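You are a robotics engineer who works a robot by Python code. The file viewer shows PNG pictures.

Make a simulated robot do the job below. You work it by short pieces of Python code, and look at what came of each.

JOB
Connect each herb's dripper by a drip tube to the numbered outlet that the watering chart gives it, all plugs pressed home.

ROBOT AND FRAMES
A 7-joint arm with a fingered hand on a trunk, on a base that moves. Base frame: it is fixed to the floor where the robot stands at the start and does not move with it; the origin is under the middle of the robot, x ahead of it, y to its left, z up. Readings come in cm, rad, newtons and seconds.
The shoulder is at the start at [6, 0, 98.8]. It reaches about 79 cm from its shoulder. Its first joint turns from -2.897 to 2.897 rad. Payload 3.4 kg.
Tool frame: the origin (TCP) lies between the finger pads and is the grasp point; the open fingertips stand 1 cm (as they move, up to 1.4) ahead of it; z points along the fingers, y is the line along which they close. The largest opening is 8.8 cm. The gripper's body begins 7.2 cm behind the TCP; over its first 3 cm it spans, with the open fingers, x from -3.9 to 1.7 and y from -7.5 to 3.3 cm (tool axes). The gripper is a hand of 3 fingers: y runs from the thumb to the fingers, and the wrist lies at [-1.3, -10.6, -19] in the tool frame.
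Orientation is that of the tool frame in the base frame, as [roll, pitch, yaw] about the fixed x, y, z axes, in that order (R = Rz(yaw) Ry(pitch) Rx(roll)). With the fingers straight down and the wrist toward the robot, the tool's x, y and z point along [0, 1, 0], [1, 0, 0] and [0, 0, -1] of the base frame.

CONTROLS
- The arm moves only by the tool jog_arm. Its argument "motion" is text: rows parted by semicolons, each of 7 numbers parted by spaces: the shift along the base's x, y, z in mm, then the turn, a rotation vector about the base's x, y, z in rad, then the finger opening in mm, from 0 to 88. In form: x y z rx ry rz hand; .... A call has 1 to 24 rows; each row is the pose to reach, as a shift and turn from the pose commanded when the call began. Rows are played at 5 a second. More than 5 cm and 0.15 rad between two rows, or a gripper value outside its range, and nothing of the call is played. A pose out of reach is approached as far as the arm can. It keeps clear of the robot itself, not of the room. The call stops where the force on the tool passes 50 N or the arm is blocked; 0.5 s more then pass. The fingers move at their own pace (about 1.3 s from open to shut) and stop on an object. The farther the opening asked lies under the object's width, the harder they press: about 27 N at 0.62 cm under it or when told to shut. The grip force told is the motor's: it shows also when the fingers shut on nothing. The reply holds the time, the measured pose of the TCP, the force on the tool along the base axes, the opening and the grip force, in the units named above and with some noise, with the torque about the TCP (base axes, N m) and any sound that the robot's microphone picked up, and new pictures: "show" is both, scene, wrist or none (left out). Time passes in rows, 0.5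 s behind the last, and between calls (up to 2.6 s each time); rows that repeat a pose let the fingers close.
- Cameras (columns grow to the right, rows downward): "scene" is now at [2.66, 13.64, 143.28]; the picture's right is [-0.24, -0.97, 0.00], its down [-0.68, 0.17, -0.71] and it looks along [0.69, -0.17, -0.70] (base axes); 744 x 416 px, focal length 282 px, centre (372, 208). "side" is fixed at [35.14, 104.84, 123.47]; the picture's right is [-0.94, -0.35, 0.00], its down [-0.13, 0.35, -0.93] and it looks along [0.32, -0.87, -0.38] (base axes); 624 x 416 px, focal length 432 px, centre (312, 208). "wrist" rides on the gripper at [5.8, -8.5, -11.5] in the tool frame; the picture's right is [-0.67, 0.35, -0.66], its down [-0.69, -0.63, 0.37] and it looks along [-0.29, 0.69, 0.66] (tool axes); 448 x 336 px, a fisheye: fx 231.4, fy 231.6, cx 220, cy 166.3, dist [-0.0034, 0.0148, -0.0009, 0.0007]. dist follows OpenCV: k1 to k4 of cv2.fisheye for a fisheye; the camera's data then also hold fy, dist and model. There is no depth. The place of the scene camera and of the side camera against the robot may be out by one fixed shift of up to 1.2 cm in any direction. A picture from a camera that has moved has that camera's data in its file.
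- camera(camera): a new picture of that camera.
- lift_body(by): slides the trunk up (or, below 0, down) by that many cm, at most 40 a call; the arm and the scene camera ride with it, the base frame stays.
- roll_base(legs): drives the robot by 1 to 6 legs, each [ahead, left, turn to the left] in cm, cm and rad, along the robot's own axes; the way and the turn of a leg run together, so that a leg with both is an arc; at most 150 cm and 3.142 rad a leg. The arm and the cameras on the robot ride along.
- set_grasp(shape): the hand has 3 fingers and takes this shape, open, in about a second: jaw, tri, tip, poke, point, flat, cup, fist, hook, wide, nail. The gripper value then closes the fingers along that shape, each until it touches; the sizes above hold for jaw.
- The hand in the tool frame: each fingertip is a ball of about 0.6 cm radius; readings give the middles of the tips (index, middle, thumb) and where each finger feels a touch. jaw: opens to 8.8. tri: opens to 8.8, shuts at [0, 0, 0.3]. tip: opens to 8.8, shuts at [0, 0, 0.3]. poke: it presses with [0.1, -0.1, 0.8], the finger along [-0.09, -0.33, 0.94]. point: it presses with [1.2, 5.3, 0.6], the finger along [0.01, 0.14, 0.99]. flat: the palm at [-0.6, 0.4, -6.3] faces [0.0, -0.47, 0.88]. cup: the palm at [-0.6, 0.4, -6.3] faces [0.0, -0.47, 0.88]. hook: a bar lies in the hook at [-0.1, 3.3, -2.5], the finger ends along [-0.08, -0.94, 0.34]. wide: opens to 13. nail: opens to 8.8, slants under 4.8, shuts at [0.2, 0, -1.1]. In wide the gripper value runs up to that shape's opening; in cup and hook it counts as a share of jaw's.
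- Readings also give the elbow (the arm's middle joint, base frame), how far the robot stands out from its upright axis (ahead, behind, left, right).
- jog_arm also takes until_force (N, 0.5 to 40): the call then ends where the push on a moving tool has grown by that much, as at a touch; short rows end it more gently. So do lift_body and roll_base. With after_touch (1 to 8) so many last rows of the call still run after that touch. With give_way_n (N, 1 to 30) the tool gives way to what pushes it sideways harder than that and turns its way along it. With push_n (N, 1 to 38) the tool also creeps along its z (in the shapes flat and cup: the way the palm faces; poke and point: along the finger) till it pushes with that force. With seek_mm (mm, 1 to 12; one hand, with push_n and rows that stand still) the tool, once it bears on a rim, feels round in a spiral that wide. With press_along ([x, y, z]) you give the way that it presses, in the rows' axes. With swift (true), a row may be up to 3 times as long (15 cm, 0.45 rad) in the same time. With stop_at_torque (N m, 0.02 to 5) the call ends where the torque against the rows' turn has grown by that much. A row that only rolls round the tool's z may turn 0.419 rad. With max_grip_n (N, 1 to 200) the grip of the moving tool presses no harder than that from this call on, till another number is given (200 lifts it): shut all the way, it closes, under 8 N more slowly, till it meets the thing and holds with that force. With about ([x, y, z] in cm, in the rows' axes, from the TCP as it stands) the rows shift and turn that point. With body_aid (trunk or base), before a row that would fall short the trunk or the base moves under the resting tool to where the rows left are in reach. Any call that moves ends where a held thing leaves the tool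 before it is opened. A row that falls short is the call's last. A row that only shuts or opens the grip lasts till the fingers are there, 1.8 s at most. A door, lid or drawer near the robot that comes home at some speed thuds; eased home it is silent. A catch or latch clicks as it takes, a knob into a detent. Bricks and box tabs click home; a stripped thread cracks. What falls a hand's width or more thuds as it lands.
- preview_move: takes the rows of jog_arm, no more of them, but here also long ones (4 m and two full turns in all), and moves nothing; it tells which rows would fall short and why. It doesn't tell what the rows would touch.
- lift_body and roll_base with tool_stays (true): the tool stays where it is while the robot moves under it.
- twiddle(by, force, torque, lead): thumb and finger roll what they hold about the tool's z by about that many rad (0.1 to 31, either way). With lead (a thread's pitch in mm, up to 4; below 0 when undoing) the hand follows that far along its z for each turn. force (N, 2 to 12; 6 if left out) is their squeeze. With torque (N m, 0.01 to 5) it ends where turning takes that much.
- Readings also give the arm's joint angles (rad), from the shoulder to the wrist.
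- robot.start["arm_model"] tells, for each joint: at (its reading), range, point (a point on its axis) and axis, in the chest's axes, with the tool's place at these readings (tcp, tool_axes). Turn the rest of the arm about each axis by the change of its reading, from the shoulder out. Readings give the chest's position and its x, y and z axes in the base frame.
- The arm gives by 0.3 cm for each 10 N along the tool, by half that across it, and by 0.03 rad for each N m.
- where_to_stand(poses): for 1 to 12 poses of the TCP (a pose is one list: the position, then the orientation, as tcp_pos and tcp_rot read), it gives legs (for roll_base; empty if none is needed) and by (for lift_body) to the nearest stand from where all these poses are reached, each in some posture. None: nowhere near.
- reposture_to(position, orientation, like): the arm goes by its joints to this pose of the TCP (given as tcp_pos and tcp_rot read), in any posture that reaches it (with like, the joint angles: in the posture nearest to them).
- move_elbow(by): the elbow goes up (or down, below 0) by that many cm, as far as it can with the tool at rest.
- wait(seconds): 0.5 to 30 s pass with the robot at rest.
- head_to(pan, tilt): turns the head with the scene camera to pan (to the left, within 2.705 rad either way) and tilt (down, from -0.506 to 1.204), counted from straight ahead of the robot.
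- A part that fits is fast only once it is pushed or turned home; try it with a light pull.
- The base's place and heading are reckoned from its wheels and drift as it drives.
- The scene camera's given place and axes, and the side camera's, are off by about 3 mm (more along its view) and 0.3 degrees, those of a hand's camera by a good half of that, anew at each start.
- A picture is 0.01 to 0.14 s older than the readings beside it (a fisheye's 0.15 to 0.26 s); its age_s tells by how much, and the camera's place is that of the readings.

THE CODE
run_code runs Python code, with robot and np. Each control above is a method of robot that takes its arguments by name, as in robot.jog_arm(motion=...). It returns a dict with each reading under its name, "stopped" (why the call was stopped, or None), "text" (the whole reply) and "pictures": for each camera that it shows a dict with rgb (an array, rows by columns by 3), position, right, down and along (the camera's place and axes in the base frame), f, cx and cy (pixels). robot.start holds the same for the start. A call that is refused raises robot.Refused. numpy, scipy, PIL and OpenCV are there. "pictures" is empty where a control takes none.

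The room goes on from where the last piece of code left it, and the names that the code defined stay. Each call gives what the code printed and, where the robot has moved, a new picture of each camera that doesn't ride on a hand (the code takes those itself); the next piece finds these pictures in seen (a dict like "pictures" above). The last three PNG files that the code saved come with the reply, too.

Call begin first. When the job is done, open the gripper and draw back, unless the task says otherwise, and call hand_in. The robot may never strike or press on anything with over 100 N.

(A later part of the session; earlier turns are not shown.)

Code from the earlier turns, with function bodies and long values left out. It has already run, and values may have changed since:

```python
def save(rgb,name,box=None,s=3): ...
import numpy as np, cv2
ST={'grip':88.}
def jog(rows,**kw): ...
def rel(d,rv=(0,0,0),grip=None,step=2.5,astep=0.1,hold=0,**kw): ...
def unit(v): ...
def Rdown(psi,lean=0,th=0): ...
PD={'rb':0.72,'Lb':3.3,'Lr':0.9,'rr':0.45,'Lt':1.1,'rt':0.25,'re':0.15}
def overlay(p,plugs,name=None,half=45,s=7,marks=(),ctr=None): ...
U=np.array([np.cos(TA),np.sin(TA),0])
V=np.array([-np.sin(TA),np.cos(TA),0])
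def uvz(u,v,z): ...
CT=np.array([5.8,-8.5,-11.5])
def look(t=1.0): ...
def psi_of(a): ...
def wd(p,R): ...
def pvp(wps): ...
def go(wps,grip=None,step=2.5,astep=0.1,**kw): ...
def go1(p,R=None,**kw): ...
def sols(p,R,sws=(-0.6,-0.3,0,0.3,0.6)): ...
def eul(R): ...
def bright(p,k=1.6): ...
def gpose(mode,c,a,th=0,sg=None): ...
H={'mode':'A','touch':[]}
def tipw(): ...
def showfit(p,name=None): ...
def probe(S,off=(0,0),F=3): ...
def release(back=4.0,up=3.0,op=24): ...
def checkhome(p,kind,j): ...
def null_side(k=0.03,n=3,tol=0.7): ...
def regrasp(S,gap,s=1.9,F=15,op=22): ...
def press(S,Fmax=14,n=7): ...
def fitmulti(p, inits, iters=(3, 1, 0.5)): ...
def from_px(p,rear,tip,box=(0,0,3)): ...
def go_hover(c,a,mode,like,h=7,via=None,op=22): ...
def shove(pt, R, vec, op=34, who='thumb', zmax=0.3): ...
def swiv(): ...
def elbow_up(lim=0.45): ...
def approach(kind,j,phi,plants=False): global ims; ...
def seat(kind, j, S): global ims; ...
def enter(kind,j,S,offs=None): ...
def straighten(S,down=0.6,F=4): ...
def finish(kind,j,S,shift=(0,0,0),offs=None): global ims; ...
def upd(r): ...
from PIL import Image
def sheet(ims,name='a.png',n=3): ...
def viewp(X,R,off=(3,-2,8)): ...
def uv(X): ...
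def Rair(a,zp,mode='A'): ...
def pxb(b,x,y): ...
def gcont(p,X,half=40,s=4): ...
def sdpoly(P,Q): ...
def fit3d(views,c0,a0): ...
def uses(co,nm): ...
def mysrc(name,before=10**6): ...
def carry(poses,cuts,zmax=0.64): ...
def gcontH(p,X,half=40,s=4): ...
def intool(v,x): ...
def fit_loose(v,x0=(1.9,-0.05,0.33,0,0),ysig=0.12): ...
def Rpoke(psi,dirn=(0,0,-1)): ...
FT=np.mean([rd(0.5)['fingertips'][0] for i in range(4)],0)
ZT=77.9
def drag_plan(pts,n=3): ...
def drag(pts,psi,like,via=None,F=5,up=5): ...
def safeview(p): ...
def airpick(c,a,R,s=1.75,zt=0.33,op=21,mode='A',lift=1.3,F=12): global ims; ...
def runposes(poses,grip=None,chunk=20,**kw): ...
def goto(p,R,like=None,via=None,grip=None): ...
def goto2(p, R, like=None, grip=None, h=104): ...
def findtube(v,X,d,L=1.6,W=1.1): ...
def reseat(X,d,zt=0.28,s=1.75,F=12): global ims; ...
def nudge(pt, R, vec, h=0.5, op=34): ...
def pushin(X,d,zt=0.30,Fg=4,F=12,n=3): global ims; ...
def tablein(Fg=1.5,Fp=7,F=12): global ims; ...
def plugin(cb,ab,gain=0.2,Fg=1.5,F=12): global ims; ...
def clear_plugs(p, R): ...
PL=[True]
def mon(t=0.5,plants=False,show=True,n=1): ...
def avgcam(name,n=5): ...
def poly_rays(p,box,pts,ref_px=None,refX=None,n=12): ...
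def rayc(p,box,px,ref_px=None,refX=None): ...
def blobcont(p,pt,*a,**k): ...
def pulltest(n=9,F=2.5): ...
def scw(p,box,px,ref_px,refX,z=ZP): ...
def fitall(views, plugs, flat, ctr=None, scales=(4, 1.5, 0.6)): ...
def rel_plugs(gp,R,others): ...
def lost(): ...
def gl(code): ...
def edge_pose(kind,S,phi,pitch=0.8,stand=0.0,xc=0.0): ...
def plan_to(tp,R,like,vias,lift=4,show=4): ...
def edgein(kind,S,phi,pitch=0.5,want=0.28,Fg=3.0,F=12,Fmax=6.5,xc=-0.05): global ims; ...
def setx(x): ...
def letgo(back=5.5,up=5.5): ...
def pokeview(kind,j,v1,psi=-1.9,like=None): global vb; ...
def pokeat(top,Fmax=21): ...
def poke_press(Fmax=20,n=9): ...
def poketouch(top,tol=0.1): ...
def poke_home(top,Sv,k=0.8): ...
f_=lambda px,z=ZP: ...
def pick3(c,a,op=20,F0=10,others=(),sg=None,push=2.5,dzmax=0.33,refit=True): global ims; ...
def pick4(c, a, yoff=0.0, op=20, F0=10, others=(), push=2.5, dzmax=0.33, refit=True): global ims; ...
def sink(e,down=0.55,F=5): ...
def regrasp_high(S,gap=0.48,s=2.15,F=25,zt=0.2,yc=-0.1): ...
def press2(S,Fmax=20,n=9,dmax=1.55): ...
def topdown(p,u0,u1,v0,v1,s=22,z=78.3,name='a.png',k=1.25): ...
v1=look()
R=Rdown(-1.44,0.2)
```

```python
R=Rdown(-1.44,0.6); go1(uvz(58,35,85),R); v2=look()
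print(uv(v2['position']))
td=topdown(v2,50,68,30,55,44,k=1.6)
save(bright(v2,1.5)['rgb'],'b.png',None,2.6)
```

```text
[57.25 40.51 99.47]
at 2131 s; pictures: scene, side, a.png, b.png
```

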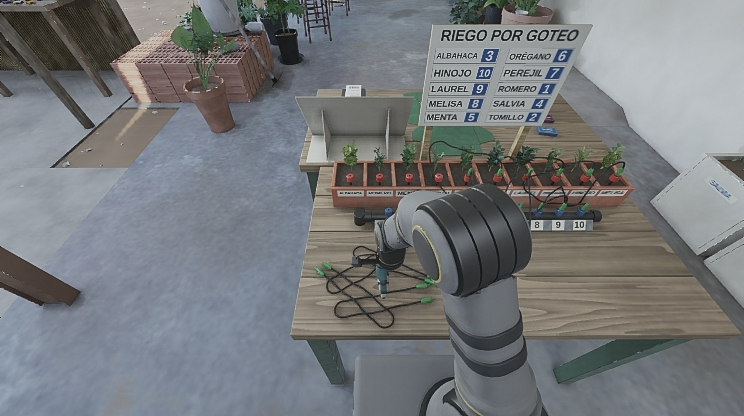

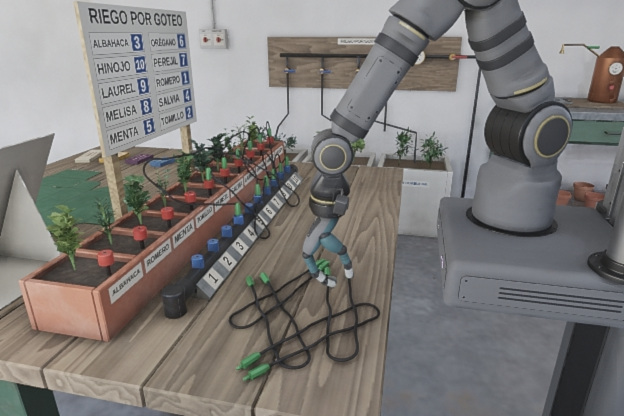

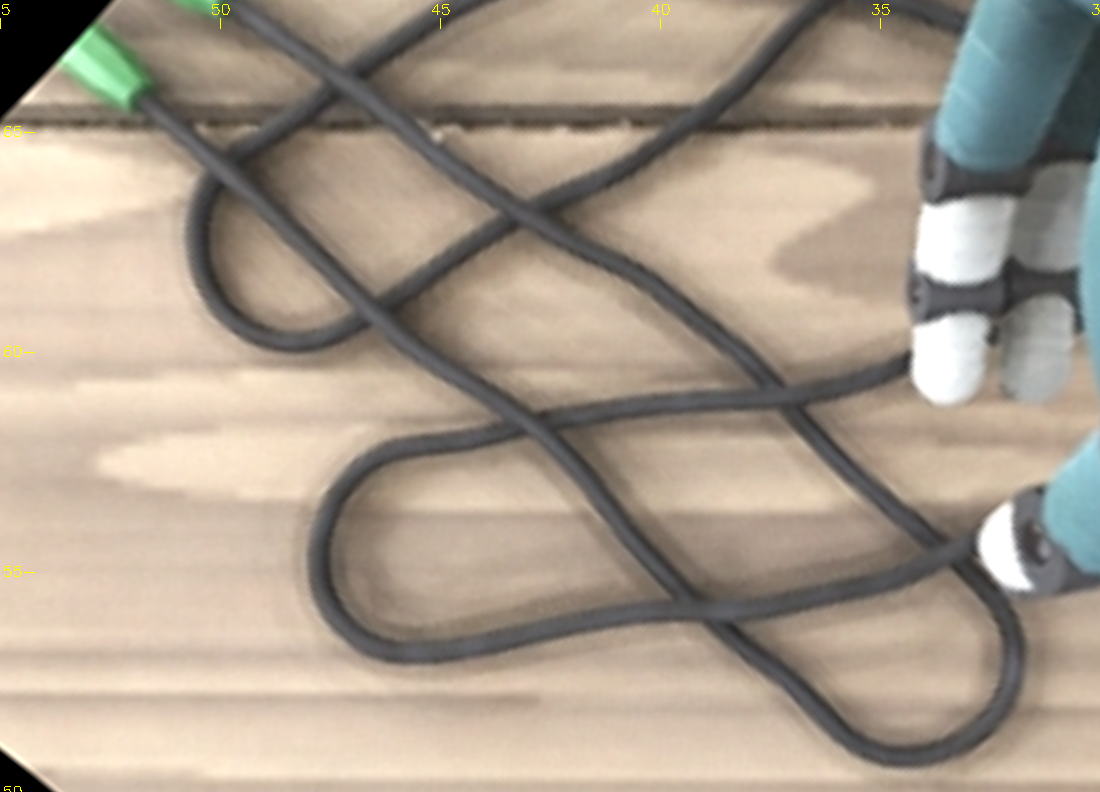

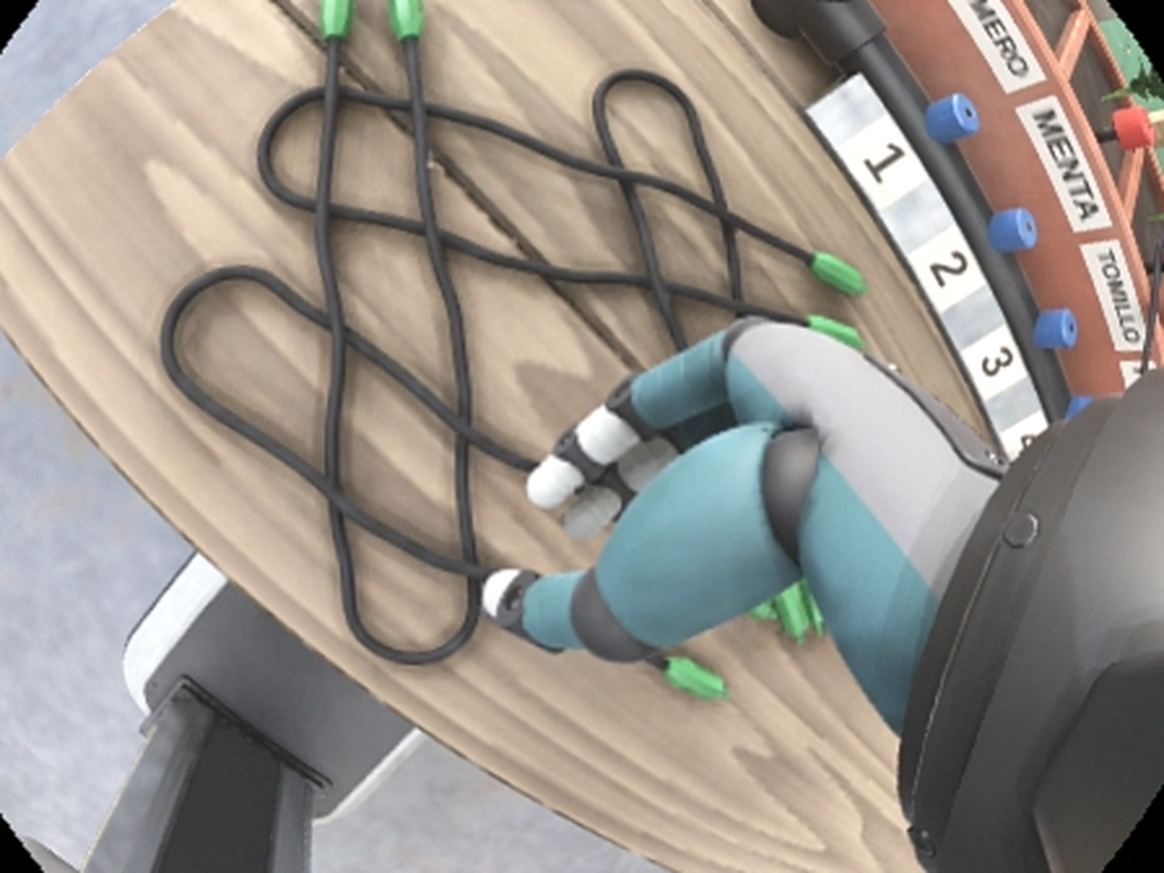

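```python
R=Rdown(-1.44,0.6); go1(uvz(69,28,85),R); v3=look()
print(uv(v3['position']))
td=topdown(v3,62,80,24,47,46,k=1.6)
save(bright(v3,1.5)['rgb'],'b.png',None,2.6)
```

```text
[68.63 33.94 99.52]
at 2134 s; pictures: scene, side, a.png, b.png
```

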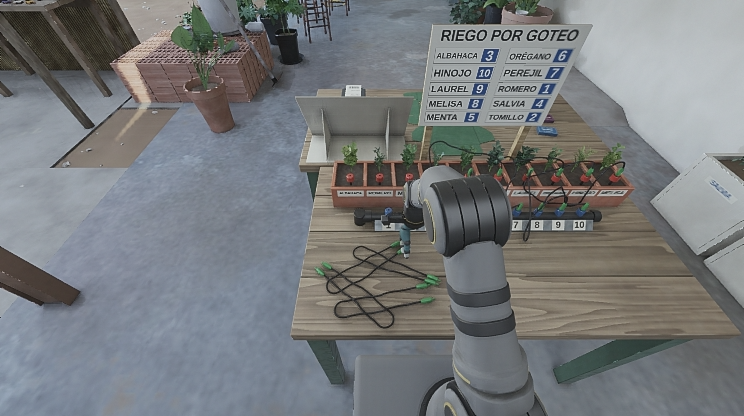

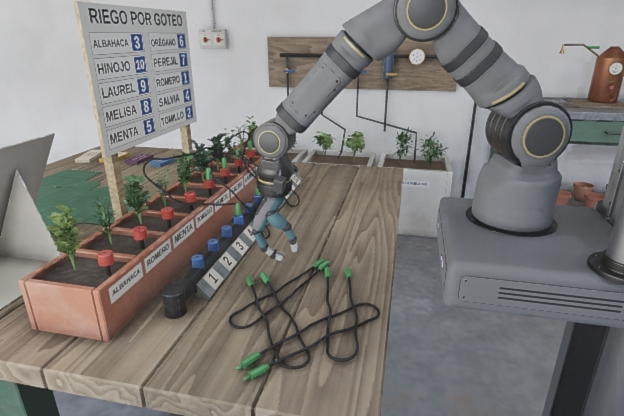

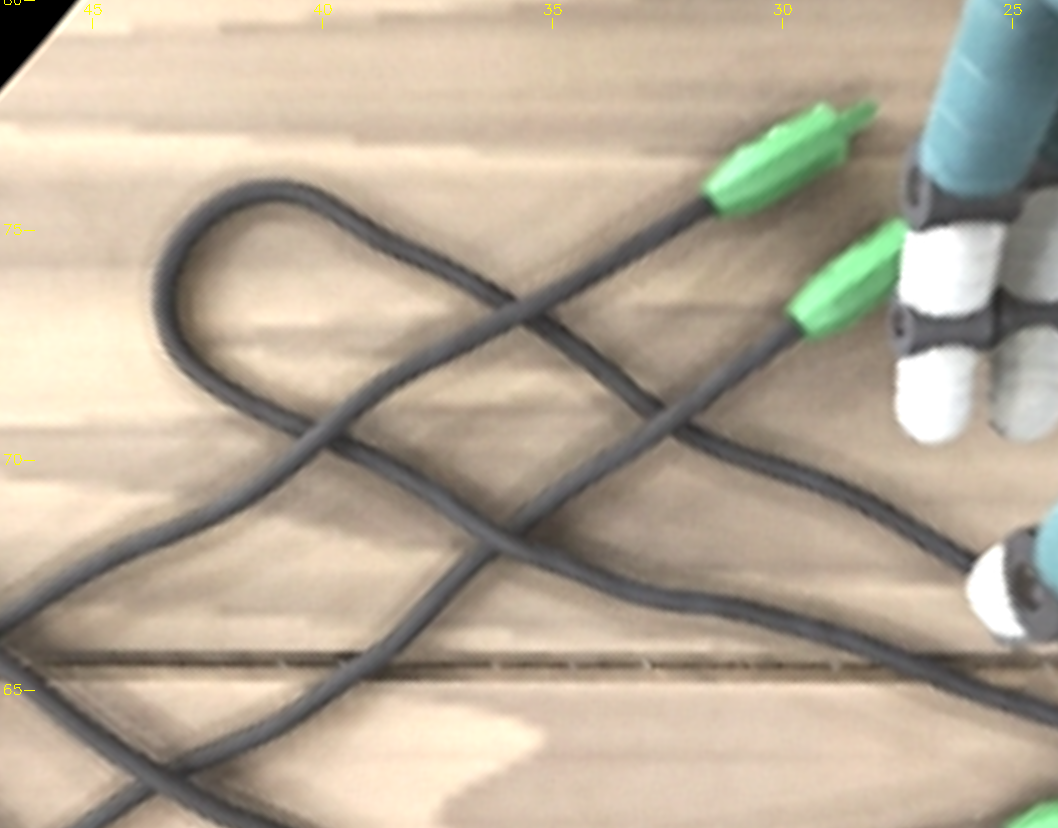

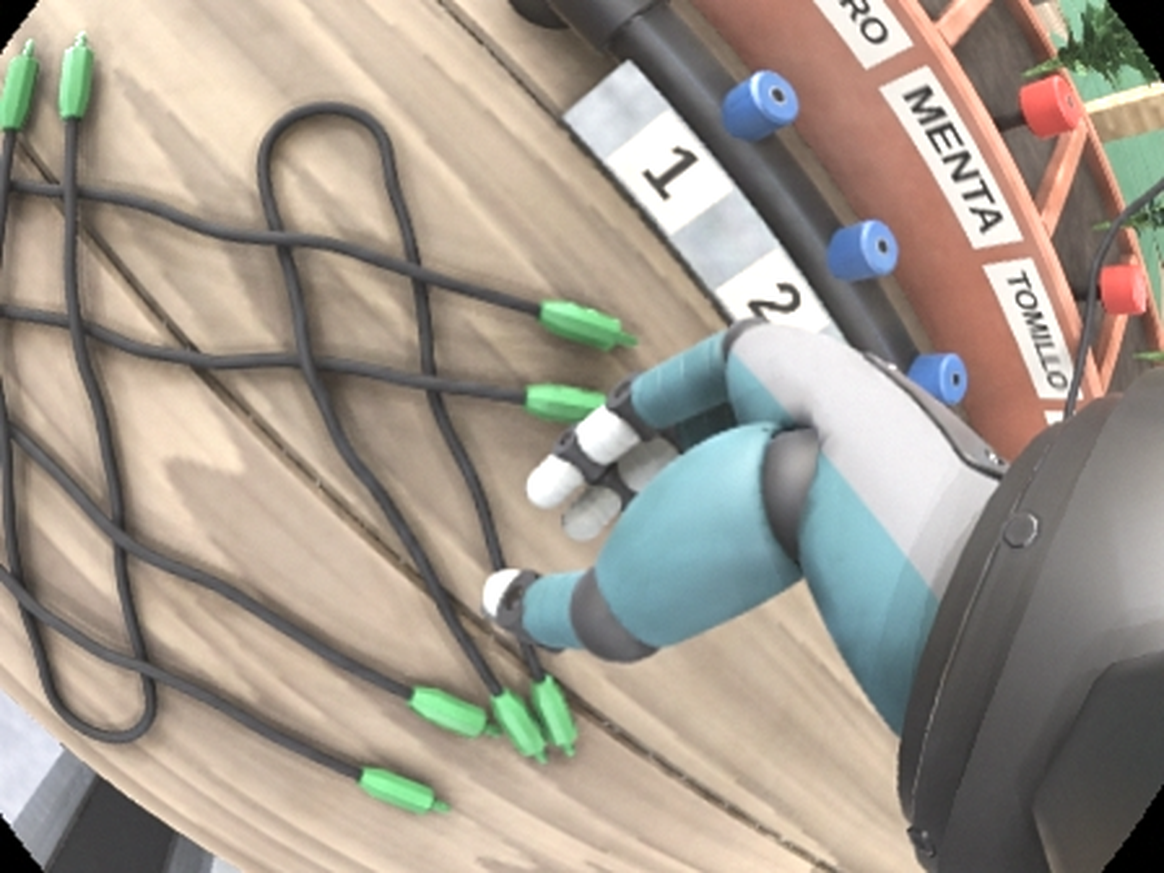

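```python
print(mysrc('Rpoke')); print(mysrc('travel')); print(mysrc('from_px')); print(mysrc('fitall'))
go1(uvz(64,27,86),Rdown(-1.44,0.5)); v4=look()
td=topdown(v3,52,72,12,32,46,k=1.4)
d1=[uvz(59.8,23.2,ZT),uvz(54.8,23.7,ZT)]; d2=[uvz(63.5,24.4,ZT),uvz(67,22.8,ZT)]
o1=drag_plan(d1); o2=drag_plan(d2)
td=topdown(v3,52,72,12,32,46,k=1.4)
```

```text
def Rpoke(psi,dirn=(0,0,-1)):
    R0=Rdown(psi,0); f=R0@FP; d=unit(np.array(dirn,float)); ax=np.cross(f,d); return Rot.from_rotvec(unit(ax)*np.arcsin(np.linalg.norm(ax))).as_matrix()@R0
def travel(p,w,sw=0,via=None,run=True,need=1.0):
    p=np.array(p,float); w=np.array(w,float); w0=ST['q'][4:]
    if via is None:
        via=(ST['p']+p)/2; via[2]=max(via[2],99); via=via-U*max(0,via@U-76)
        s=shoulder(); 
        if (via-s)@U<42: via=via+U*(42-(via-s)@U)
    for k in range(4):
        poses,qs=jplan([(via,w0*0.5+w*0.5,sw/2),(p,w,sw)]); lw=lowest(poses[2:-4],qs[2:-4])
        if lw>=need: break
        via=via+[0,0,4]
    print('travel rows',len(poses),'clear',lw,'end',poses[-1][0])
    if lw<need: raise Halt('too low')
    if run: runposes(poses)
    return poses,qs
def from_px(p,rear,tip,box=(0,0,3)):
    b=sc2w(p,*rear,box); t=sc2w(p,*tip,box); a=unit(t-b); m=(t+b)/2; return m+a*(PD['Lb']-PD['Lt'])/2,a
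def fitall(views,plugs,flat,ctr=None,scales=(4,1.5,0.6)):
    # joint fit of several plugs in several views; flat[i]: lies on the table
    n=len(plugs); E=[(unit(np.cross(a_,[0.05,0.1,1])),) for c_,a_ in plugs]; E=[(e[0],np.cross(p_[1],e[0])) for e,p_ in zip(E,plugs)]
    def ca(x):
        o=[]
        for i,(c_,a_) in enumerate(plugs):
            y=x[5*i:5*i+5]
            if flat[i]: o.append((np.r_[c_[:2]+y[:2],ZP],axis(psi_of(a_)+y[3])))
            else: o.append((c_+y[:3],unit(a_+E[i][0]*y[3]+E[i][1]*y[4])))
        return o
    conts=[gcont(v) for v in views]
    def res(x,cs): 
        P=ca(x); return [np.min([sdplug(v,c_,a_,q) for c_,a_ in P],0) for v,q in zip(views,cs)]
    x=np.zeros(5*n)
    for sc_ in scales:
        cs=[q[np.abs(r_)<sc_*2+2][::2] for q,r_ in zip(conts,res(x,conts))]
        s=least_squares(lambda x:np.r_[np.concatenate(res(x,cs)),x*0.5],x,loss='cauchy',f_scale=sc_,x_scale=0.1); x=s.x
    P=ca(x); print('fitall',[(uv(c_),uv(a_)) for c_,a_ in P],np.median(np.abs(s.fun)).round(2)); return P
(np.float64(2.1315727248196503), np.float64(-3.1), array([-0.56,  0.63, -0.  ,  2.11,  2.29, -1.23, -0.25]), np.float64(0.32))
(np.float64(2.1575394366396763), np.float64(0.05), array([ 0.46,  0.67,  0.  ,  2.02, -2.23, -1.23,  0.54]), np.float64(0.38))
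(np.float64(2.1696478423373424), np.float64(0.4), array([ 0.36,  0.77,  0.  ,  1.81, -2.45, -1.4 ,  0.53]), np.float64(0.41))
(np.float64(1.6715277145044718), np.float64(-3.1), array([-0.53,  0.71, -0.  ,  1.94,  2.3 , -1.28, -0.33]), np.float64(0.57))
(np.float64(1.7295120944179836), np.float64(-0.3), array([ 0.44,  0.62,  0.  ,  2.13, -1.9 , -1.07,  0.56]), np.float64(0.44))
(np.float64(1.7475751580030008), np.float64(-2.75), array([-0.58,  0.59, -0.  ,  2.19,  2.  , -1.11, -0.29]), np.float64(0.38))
at 2136 s; pictures: scene, side, a.png
```

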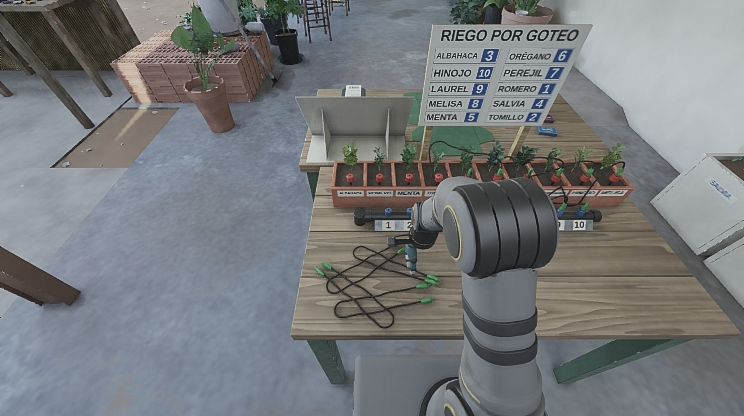

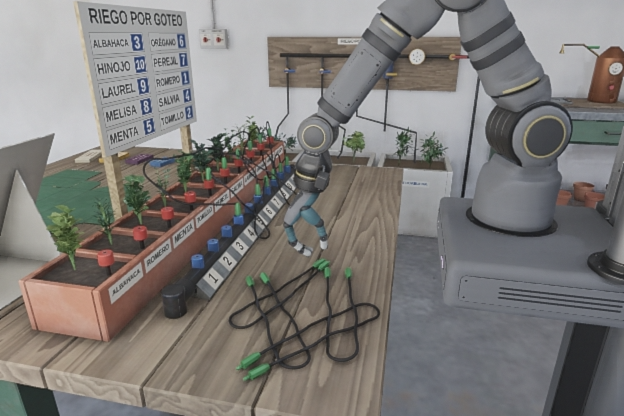

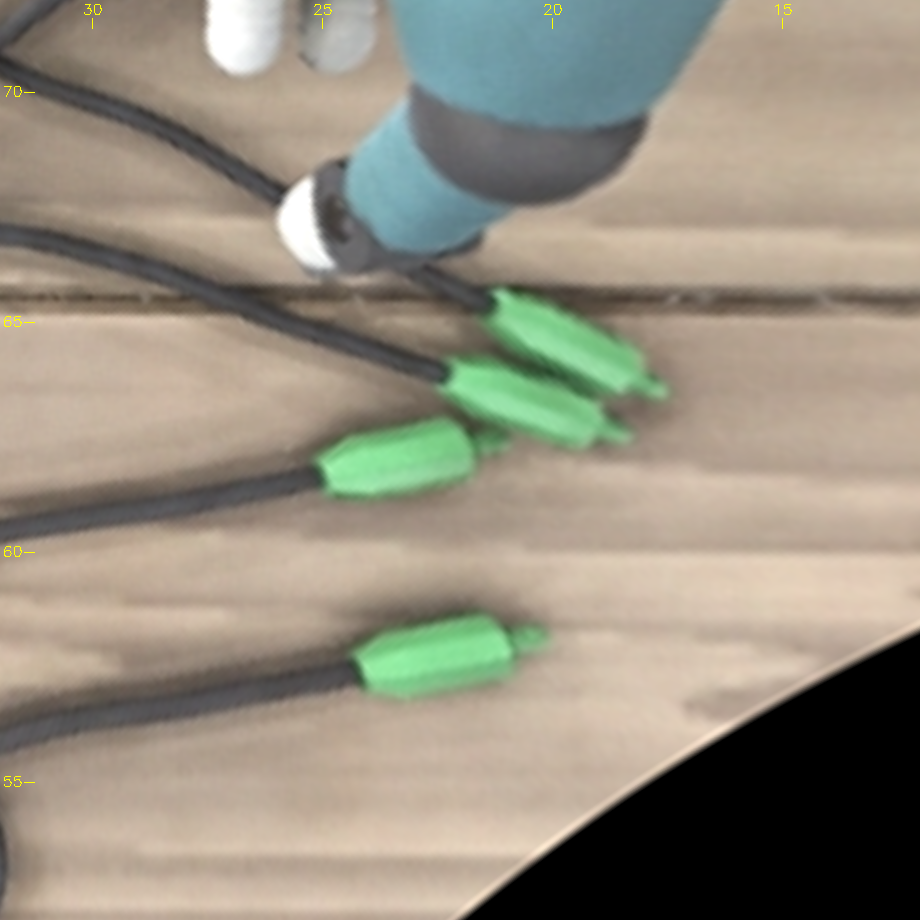

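```python
td=topdown(v1,50,83,14,58,26)
def tdplug(td,r,t):
    b=td(*r); t=td(*t); a=unit(t-b); m=(t+b)/2; return m+a*(PD['Lb']-PD['Lt'])/2,a
cR,aR=tdplug(td,(212,392),(128,340)); cL,aL=tdplug(td,(163,448),(82,385))
print(uv(cL),psi_of(aL),uv(cR),psi_of(aR))
gp,R=gpose('A',cL,aL); print(wd(gp,R)); 
for s in sols(gp,R,(-0.35,0,0.35)): print('pick',s)
for psi,pos,lean in [(0.6,(69,42,86),0),(0.1,(69,35,88),0),(-0.4,(66,27,87),0.1),(-0.9,(62,21,84),0.2),(-1.2,(58,17.5,79.3),0.3),(-0.9,(58,17.5,79.3),0.1),(-0.8,(58,17.5,79.3),0.0)]:
    R=Rdown(psi,lean); print(psi,pos,round(wd(uvz(*pos),R),1),[(s[0],round(s[2],2)) for s in sols(uvz(*pos),R,(0,))])
```

```text
[67.57 53.86 78.57] 1.0371002056488727 [69.41 52.1  78.57] 1.1438051607903283
53.42838665635451
pick (array([-0.69,  1.27, -0.36,  1.  ,  0.96,  1.37, -2.4 ]), -0.35, np.float64(0.6020648994155322))
pick (array([-0.69,  1.27, -0.36,  1.  , -2.18, -1.37,  0.74]), -0.35, np.float64(0.6360022725044041))
pick (array([-0.5 ,  1.24,  0.  ,  1.  ,  0.62,  1.26, -2.29]), 0, np.float64(0.7137888182001411))
pick (array([-0.5 ,  1.24,  0.  ,  1.  , -2.53, -1.26,  0.85]), 0, np.float64(0.3367545780869716))
pick (array([-0.31,  1.27,  0.36,  1.  ,  0.25,  1.2 , -2.14]), 0.35, np.float64(0.7896160495907409))
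0.6 (69, 42, 86) 46.7 [(array([-0.24,  0.84,  0.  ,  1.49,  0.71,  1.11, -2.24]), np.float64(0.77)), (array([-0.24,  0.84,  0.  ,  1.49, -2.43, -1.11,  0.9 ]), np.float64(0.43))]
0.1 (69, 35, 88) 40.4 [(array([-0.05,  0.61,  0.  ,  1.83,  0.9 ,  0.88, -2.15]), np.float64(0.73)), (array([-0.05,  0.61,  0.  ,  1.83, -2.24, -0.88,  0.99]), np.float64(0.62))]
-0.4 (66, 27, 87) 33.3 [(array([ 0.1 ,  0.43,  0.  ,  2.16,  1.05,  0.58, -2.05]), np.float64(0.41)), (array([ 0.1 ,  0.43,  0.  ,  2.16, -2.09, -0.58,  1.09]), np.float64(0.41))]
-0.9 (62, 21, 84) 28.3 [(array([ 0.21,  0.38,  0.  ,  2.37,  1.38,  0.31, -2.07]), np.float64(0.2)), (array([ 0.21,  0.38,  0.  ,  2.37, -1.76, -0.31,  1.07]), np.float64(0.2))]
-1.2 (58, 17.5, 79.3) 26.7 [(array([ 0.28,  0.51,  0.  ,  2.43,  2.07,  0.2 , -2.58]), np.float64(0.14)), (array([ 0.28,  0.51,  0.  ,  2.43, -1.08, -0.2 ,  0.56]), np.float64(0.14))]
-0.9 (58, 17.5, 79.3) 26.0 [(array([ 0.45,  0.55,  0.  ,  2.46,  1.94,  0.49, -2.9 ]), np.float64(0.1)), (array([ 0.45,  0.55,  0.  ,  2.46, -1.2 , -0.49,  0.24]), np.float64(0.1))]
-0.8 (58, 17.5, 79.3) 26.4 [(array([ 0.53,  0.59,  0.  ,  2.45, -1.32, -0.61,  0.17]), np.float64(0.12))]
at 2136 s; pictures: a.png
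```

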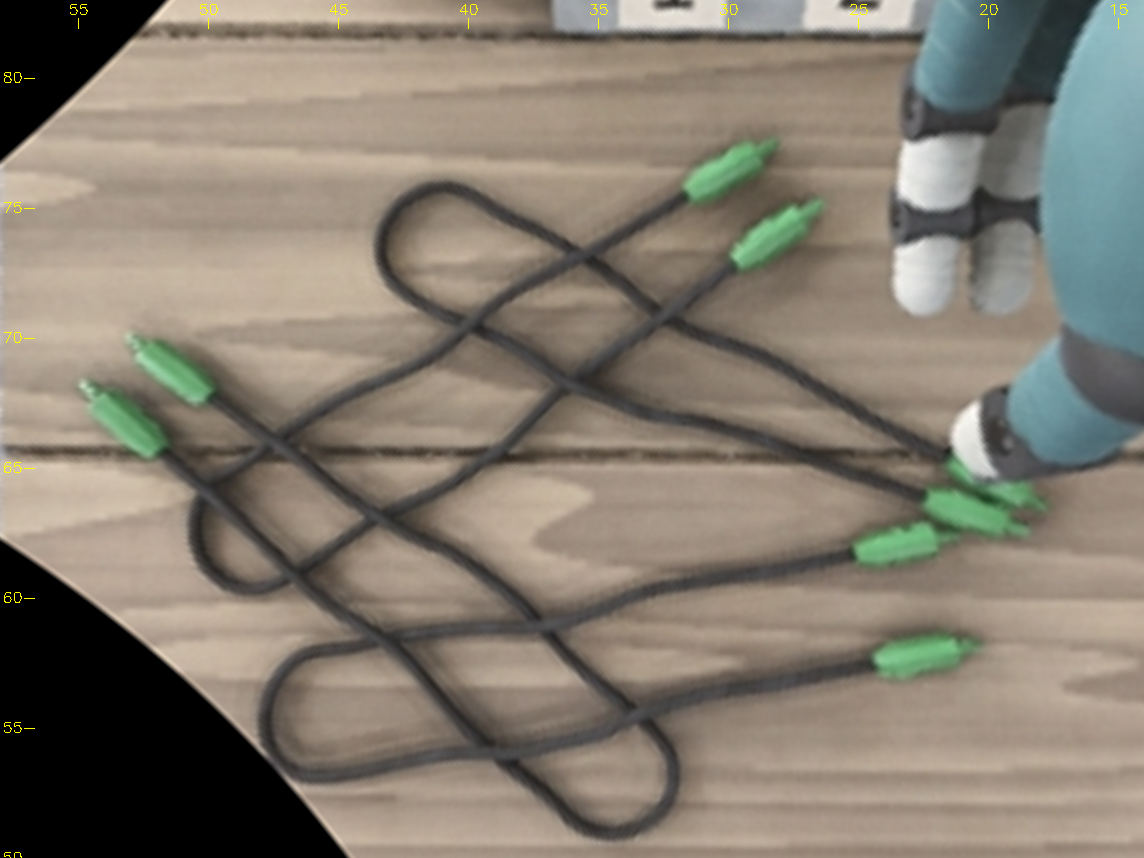

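```python
rel([0,0,10]); 
r=robot.set_grasp(shape='poke'); upd(r); ST['grip']=88; look()
psi=0.4; Rp=Rpoke(psi); d1=[uvz(59.8,23.0,ZT),uvz(55.0,23.5,ZT)]
P0=np.r_[d1[0][:2],ZT+0.7]-Rp@FT
v=goto2(P0+[0,0,6],Rp,like=[-2.45,-1.4,0.53])
im=overlay(bright(v,1.3),[],half=110,s=3,marks=[np.r_[d1[0][:2],ZT],np.r_[d1[1][:2],ZT],uvz(63.5,24.4,ZT)],ctr=np.r_[d1[0][:2],ZT]); Image.fromarray(np.asarray(im)).save('a.png')
```

```text
joint path: lowest z, farthest u (np.float64(101.4), np.float64(89.4))
q [ 0.35  0.84 -0.01  1.77 -2.44 -1.38  0.51]
at 2149 s; pictures: scene, side, a.png
```

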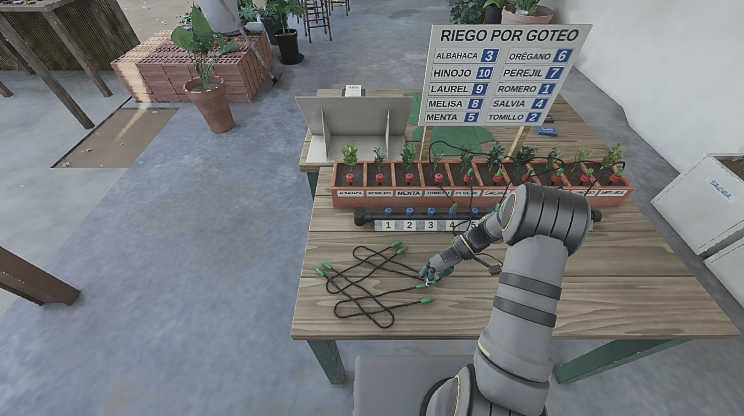

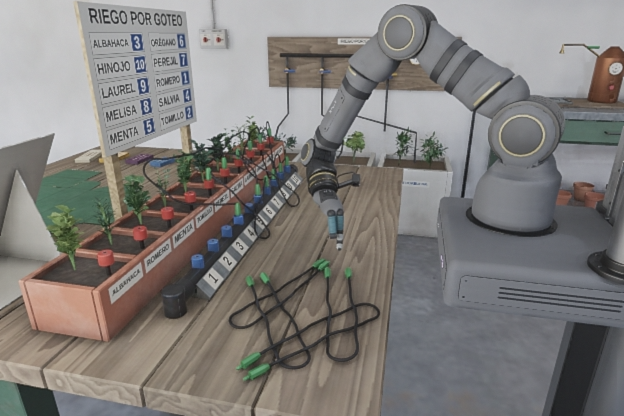

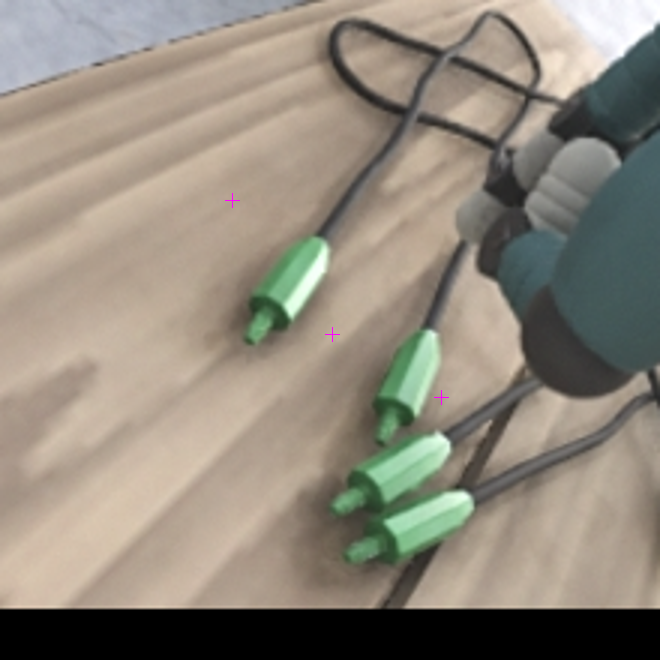

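```python
d1=[uvz(59.8,22.7,ZT),uvz(55.0,23.0,ZT)]
ims=[drag(d1,psi,like=ST['q'][4:],up=4)]
d2=[uvz(63.55,24.2,ZT),uvz(66.5,22.3,ZT)]
P0=np.r_[d2[0][:2],ZT+0.7]-Rp@FT; go1(P0+[0,0,4],Rp); v=look()
ims.append(overlay(bright(v,1.3),[],half=110,s=3,marks=[np.r_[d2[0][:2],ZT],np.r_[d2[1][:2],ZT]],ctr=np.r_[d2[0][:2],ZT])); sheet(ims,n=2)
```

```text
touch dz -0.17 [[0.15, 0.31, 0.92], None, None] [-0.26, 0.42, 1.82]
[54.86 22.94 78.59] [-0.01, 0.09, -0.27] None
at 2161 s; pictures: scene, side, a.png
```

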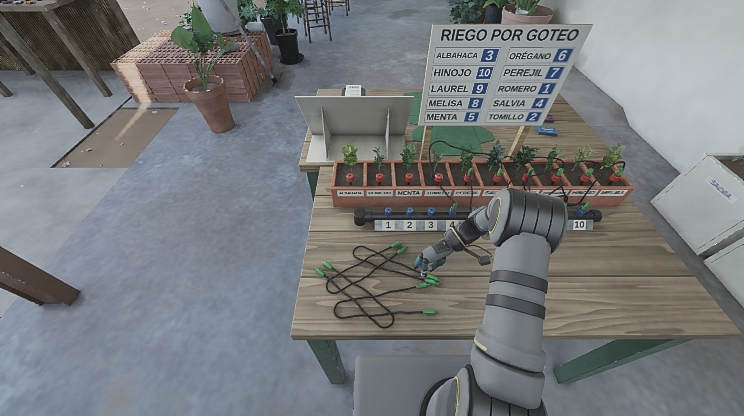

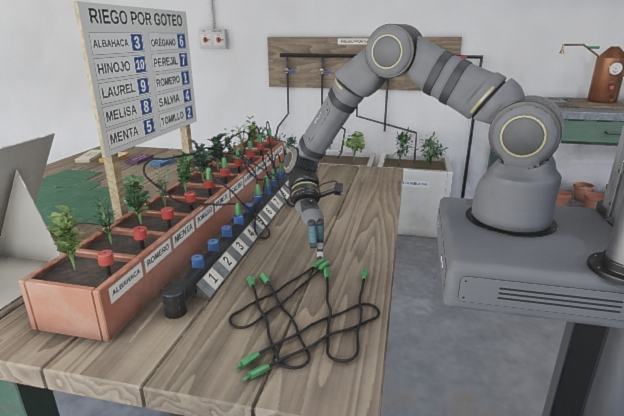

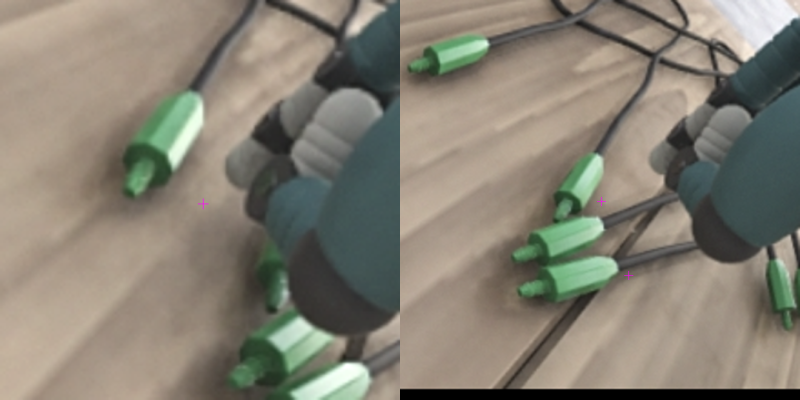

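```python
d2=[uvz(63.55,24.2,ZT),uvz(64.3,22.2,ZT),uvz(67.3,21.4,ZT)]
ims=[drag(d2,psi,like=ST['q'][4:],up=7)]
rel(U*-3+V*-3); v=look(); td=topdown(v,50,80,10,45,26)
```

```text
touch dz -0.15 [[0.13, -0.06, 0.72], None, None] [-0.07, -0.46, 1.49]
[64.23 22.22 78.64] [-0.32, -0.02, -0.08] None
[67.25 21.35 78.54] [-0.2, 0.37, 0.21] None
at 2175 s; pictures: scene, side, a.png
```

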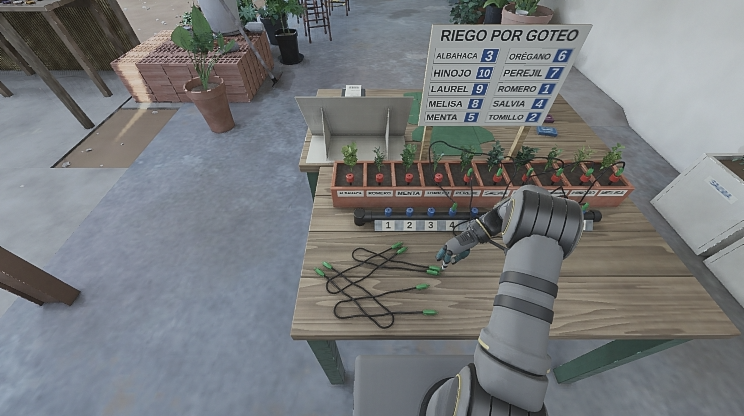

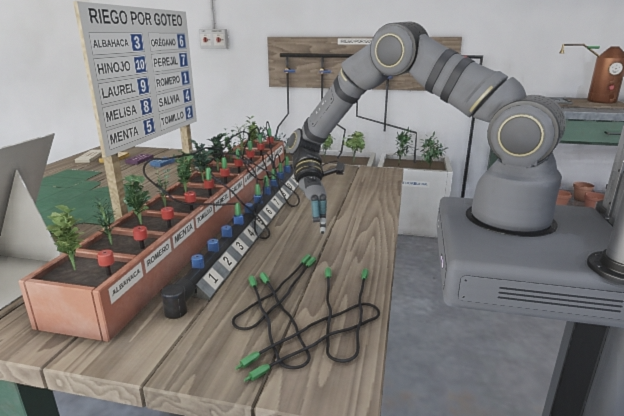

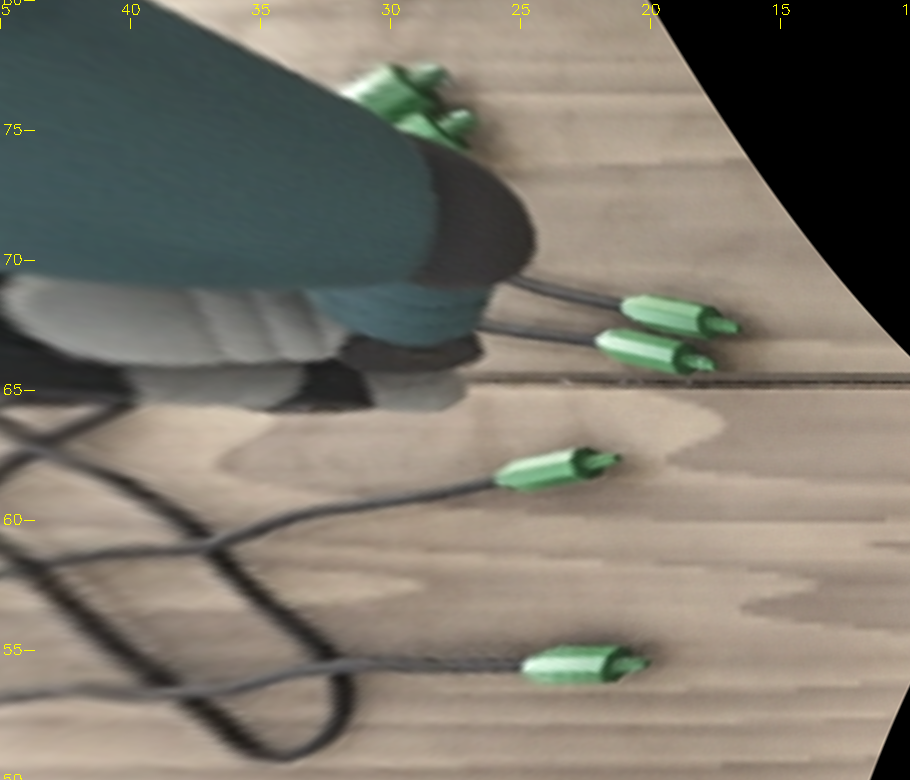

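```python
rel([0,0,4]); r=robot.set_grasp(shape='jaw'); upd(r); ST['grip']=88; jog([[0,0,0,0,0,0,22]]*3); look()
gp,R=gpose('A',cL,aL)
v=goto2(gp+aL*1.5+[0,0,5],R,like=[-2.53,-1.26,0.85],grip=22)
(cL,aL),(cR,aR)=fitmulti(v,[(cL,aL),(cR,aR)],iters=(5,3,1,0.5))
print(uv(cL),uv(cR)); sheet([overlay(bright(v,1.3),[(cL,aL),(cR,aR)],half=90,s=4)],n=1); save(bright(v,1.3)['rgb'],'b.png',None,2)
```

```text
goto q [-0.51  1.18  0.    0.94 -2.54 -1.36  0.93] 0 0.32
travel rows 23 clear 8.6 end [60.07 61.95 83.87]
multi [([60.3, 62.1], 1.03), ([62.72, 60.44], 1.04)] 0.15
[67.7  53.94 78.57] [69.89 51.99 78.57]
at 2188 s; pictures: scene, side, a.png, b.png
```

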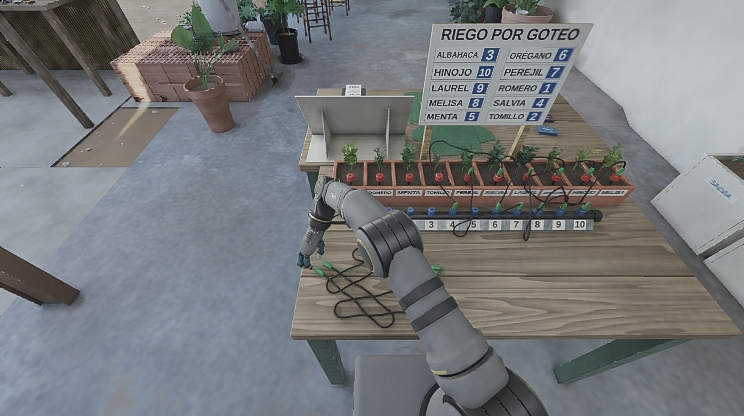

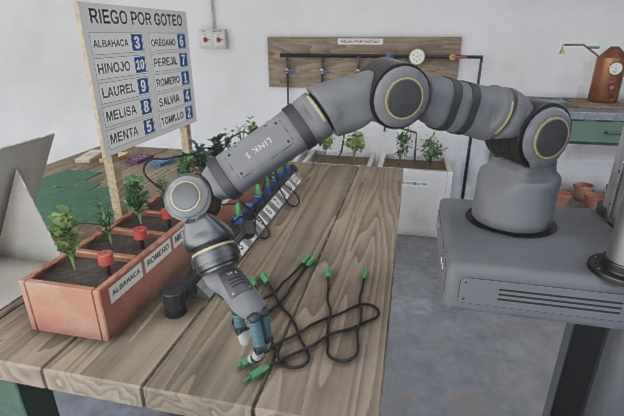

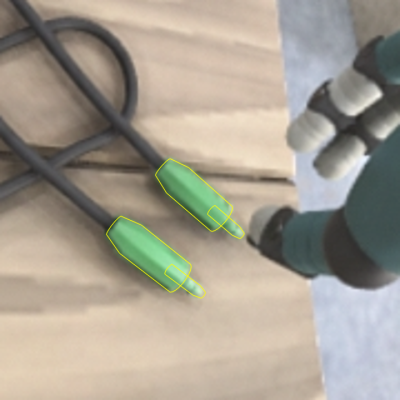

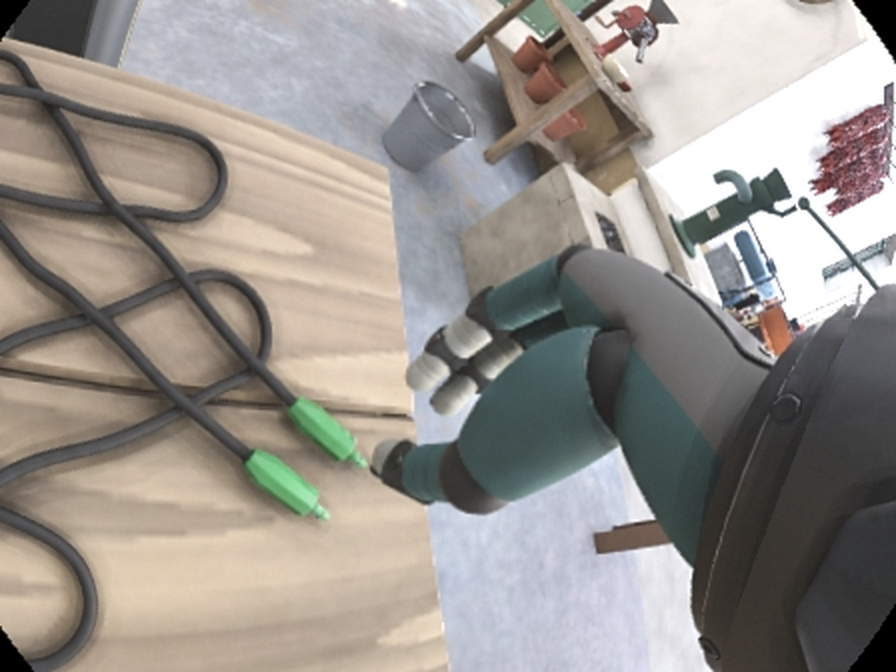

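```python
PL[0]=False
c,a=pick4(cL,aL,yoff=0.25,op=20,F0=10,others=[(cR,aR)]); sheet(ims+[showfit(ST['w'])],n=2); print(H['x'])
```

```text
multi [([60.24, 62.03], 1.02), ([62.61, 60.35], 1.03)] 0.2
down dz 0.11 tool [-1.51 -0.37  0.41] [0.0, 0.36, 3.57] [[0.75, 1.55, 1.01], None, [0.23, -1.85, 1.04]] [None, None, [0.34, -1.89, 1.01]]
slid [-1.6   0.1   0.26] [-0.99, 0.55, 1.74] [[0.43, 0.79, 0.39], [-0.89, 0.79, 0.16], [0.12, -0.51, 0.11]]
shut 0.71 10.0 [[0.54, 0.64, 0.44], [-0.96, 0.57, 0.34], [0.07, -0.78, 0.33]] None
t 2202 w 0.71 g 9.6 x [1.68 0.01 0.44 0.04 0.   0.18] tip [-2.76 -0.09  0.42] (0.13, 54, np.float64(0.02), np.float64(0.03)) 
t 2203 w 0.71 g 9.8 x [ 1.68  0.01  0.44  0.02 -0.02  0.15] tip [-2.76 -0.05  0.5 ] (0.18, 54, np.float64(0.01), np.float64(-0.0)) 
[ 1.68  0.01  0.44  0.02 -0.02  0.15]
at 2203 s; pictures: scene, side, a.png
```

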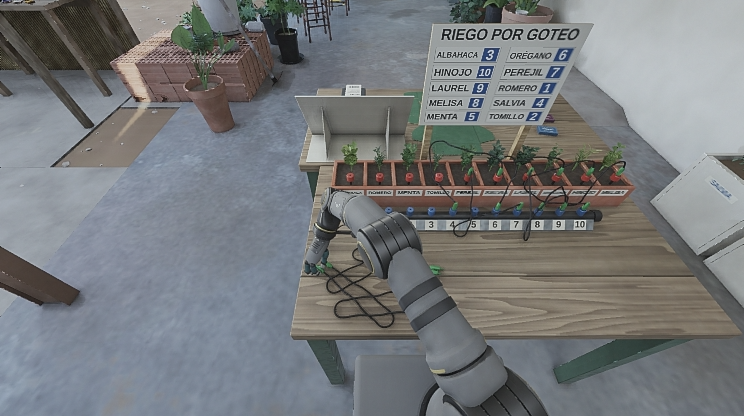

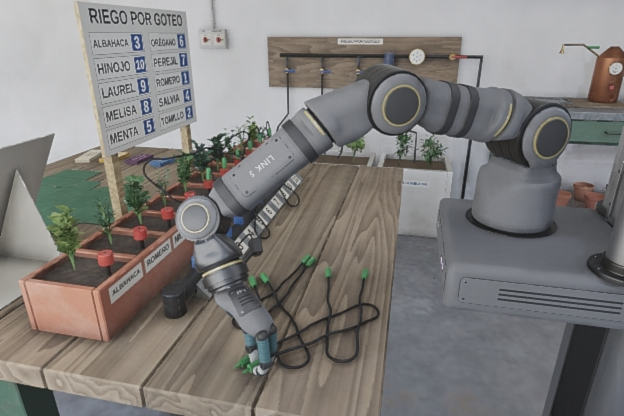

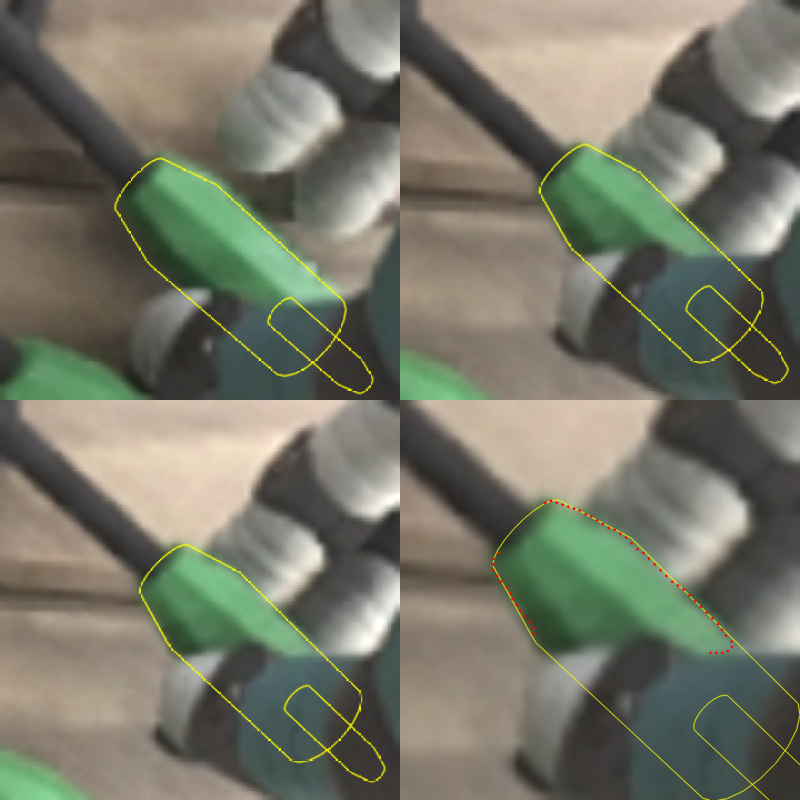

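```python
wps=[(uvz(65.5,51,85),Rdown(1.0,0)),(uvz(66,43,89),Rdown(0.45,0)),(uvz(65,35,89.5),Rdown(-0.1,0.05))]
print([round(wd(*w),1) for w in wps]); go(wps,step=1.8,astep=0.08); mon(0.5); lost(); print(ST['q'])
wps=[(uvz(62.5,27,87),Rdown(-0.7,0.2)),(uvz(59,22,84),Rdown(-1.0,0.3))]
print([round(wd(*w),1) for w in wps],[sols(*w,(0,)) for w in wps]); print(pvp(wps))
```

```text
[50.6, 42.5, 34.7]
t 2208 w 0.71 g 10.2 x [ 1.65 -0.    0.45  0.02 -0.03  0.19] tip [-2.73 -0.06  0.54] (0.14, 56, np.float64(-0.0), np.float64(0.0)) 
[-0.36  0.4  -0.29  2.1  -2.05 -0.77  1.04]
[29.1, 26.5] [[(array([ 0.02,  0.29,  0.  ,  2.34,  1.03,  0.36, -1.72]), 0, np.float64(0.23024686849194298)), (array([ 0.02,  0.29,  0.  ,  2.34, -2.11, -0.36,  1.42]), 0, np.float64(0.23024686849194298))], [(array([ 0.13,  0.31,  0.  ,  2.44,  1.09,  0.21, -1.63]), 0, np.float64(0.1265147035579064)), (array([ 0.13,  0.31,  0.  ,  2.44, -2.05, -0.21,  1.51]), 0, np.float64(0.1265147035579064))]]
every row is in reach
at 2208 s; pictures: scene, side
```

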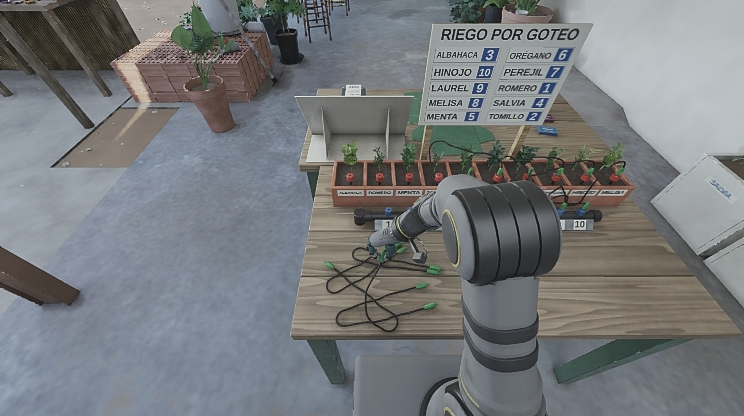

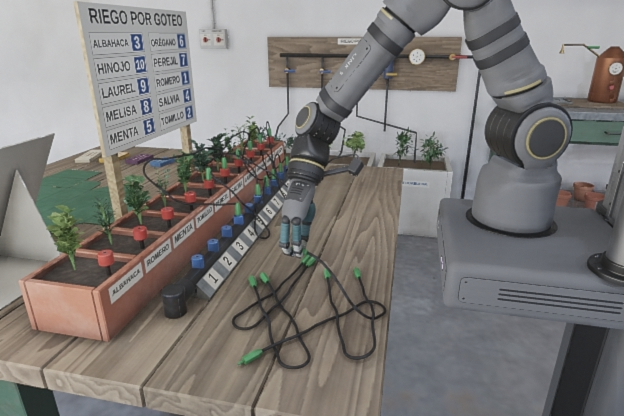

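```python
ps=avgcam('side',4); pc=avgcam('scene',4)
save(bright(ps,1.3)['rgb'],'a.png',(220,220,420,390),6); save(bright(pc,1.3)['rgb'],'b.png',(310,225,460,345),7); save(bright(ST['w'],1.3)['rgb'],'c.png',None,2.2)
```

```text
at 2208 s; pictures: a.png, b.png, c.png
```

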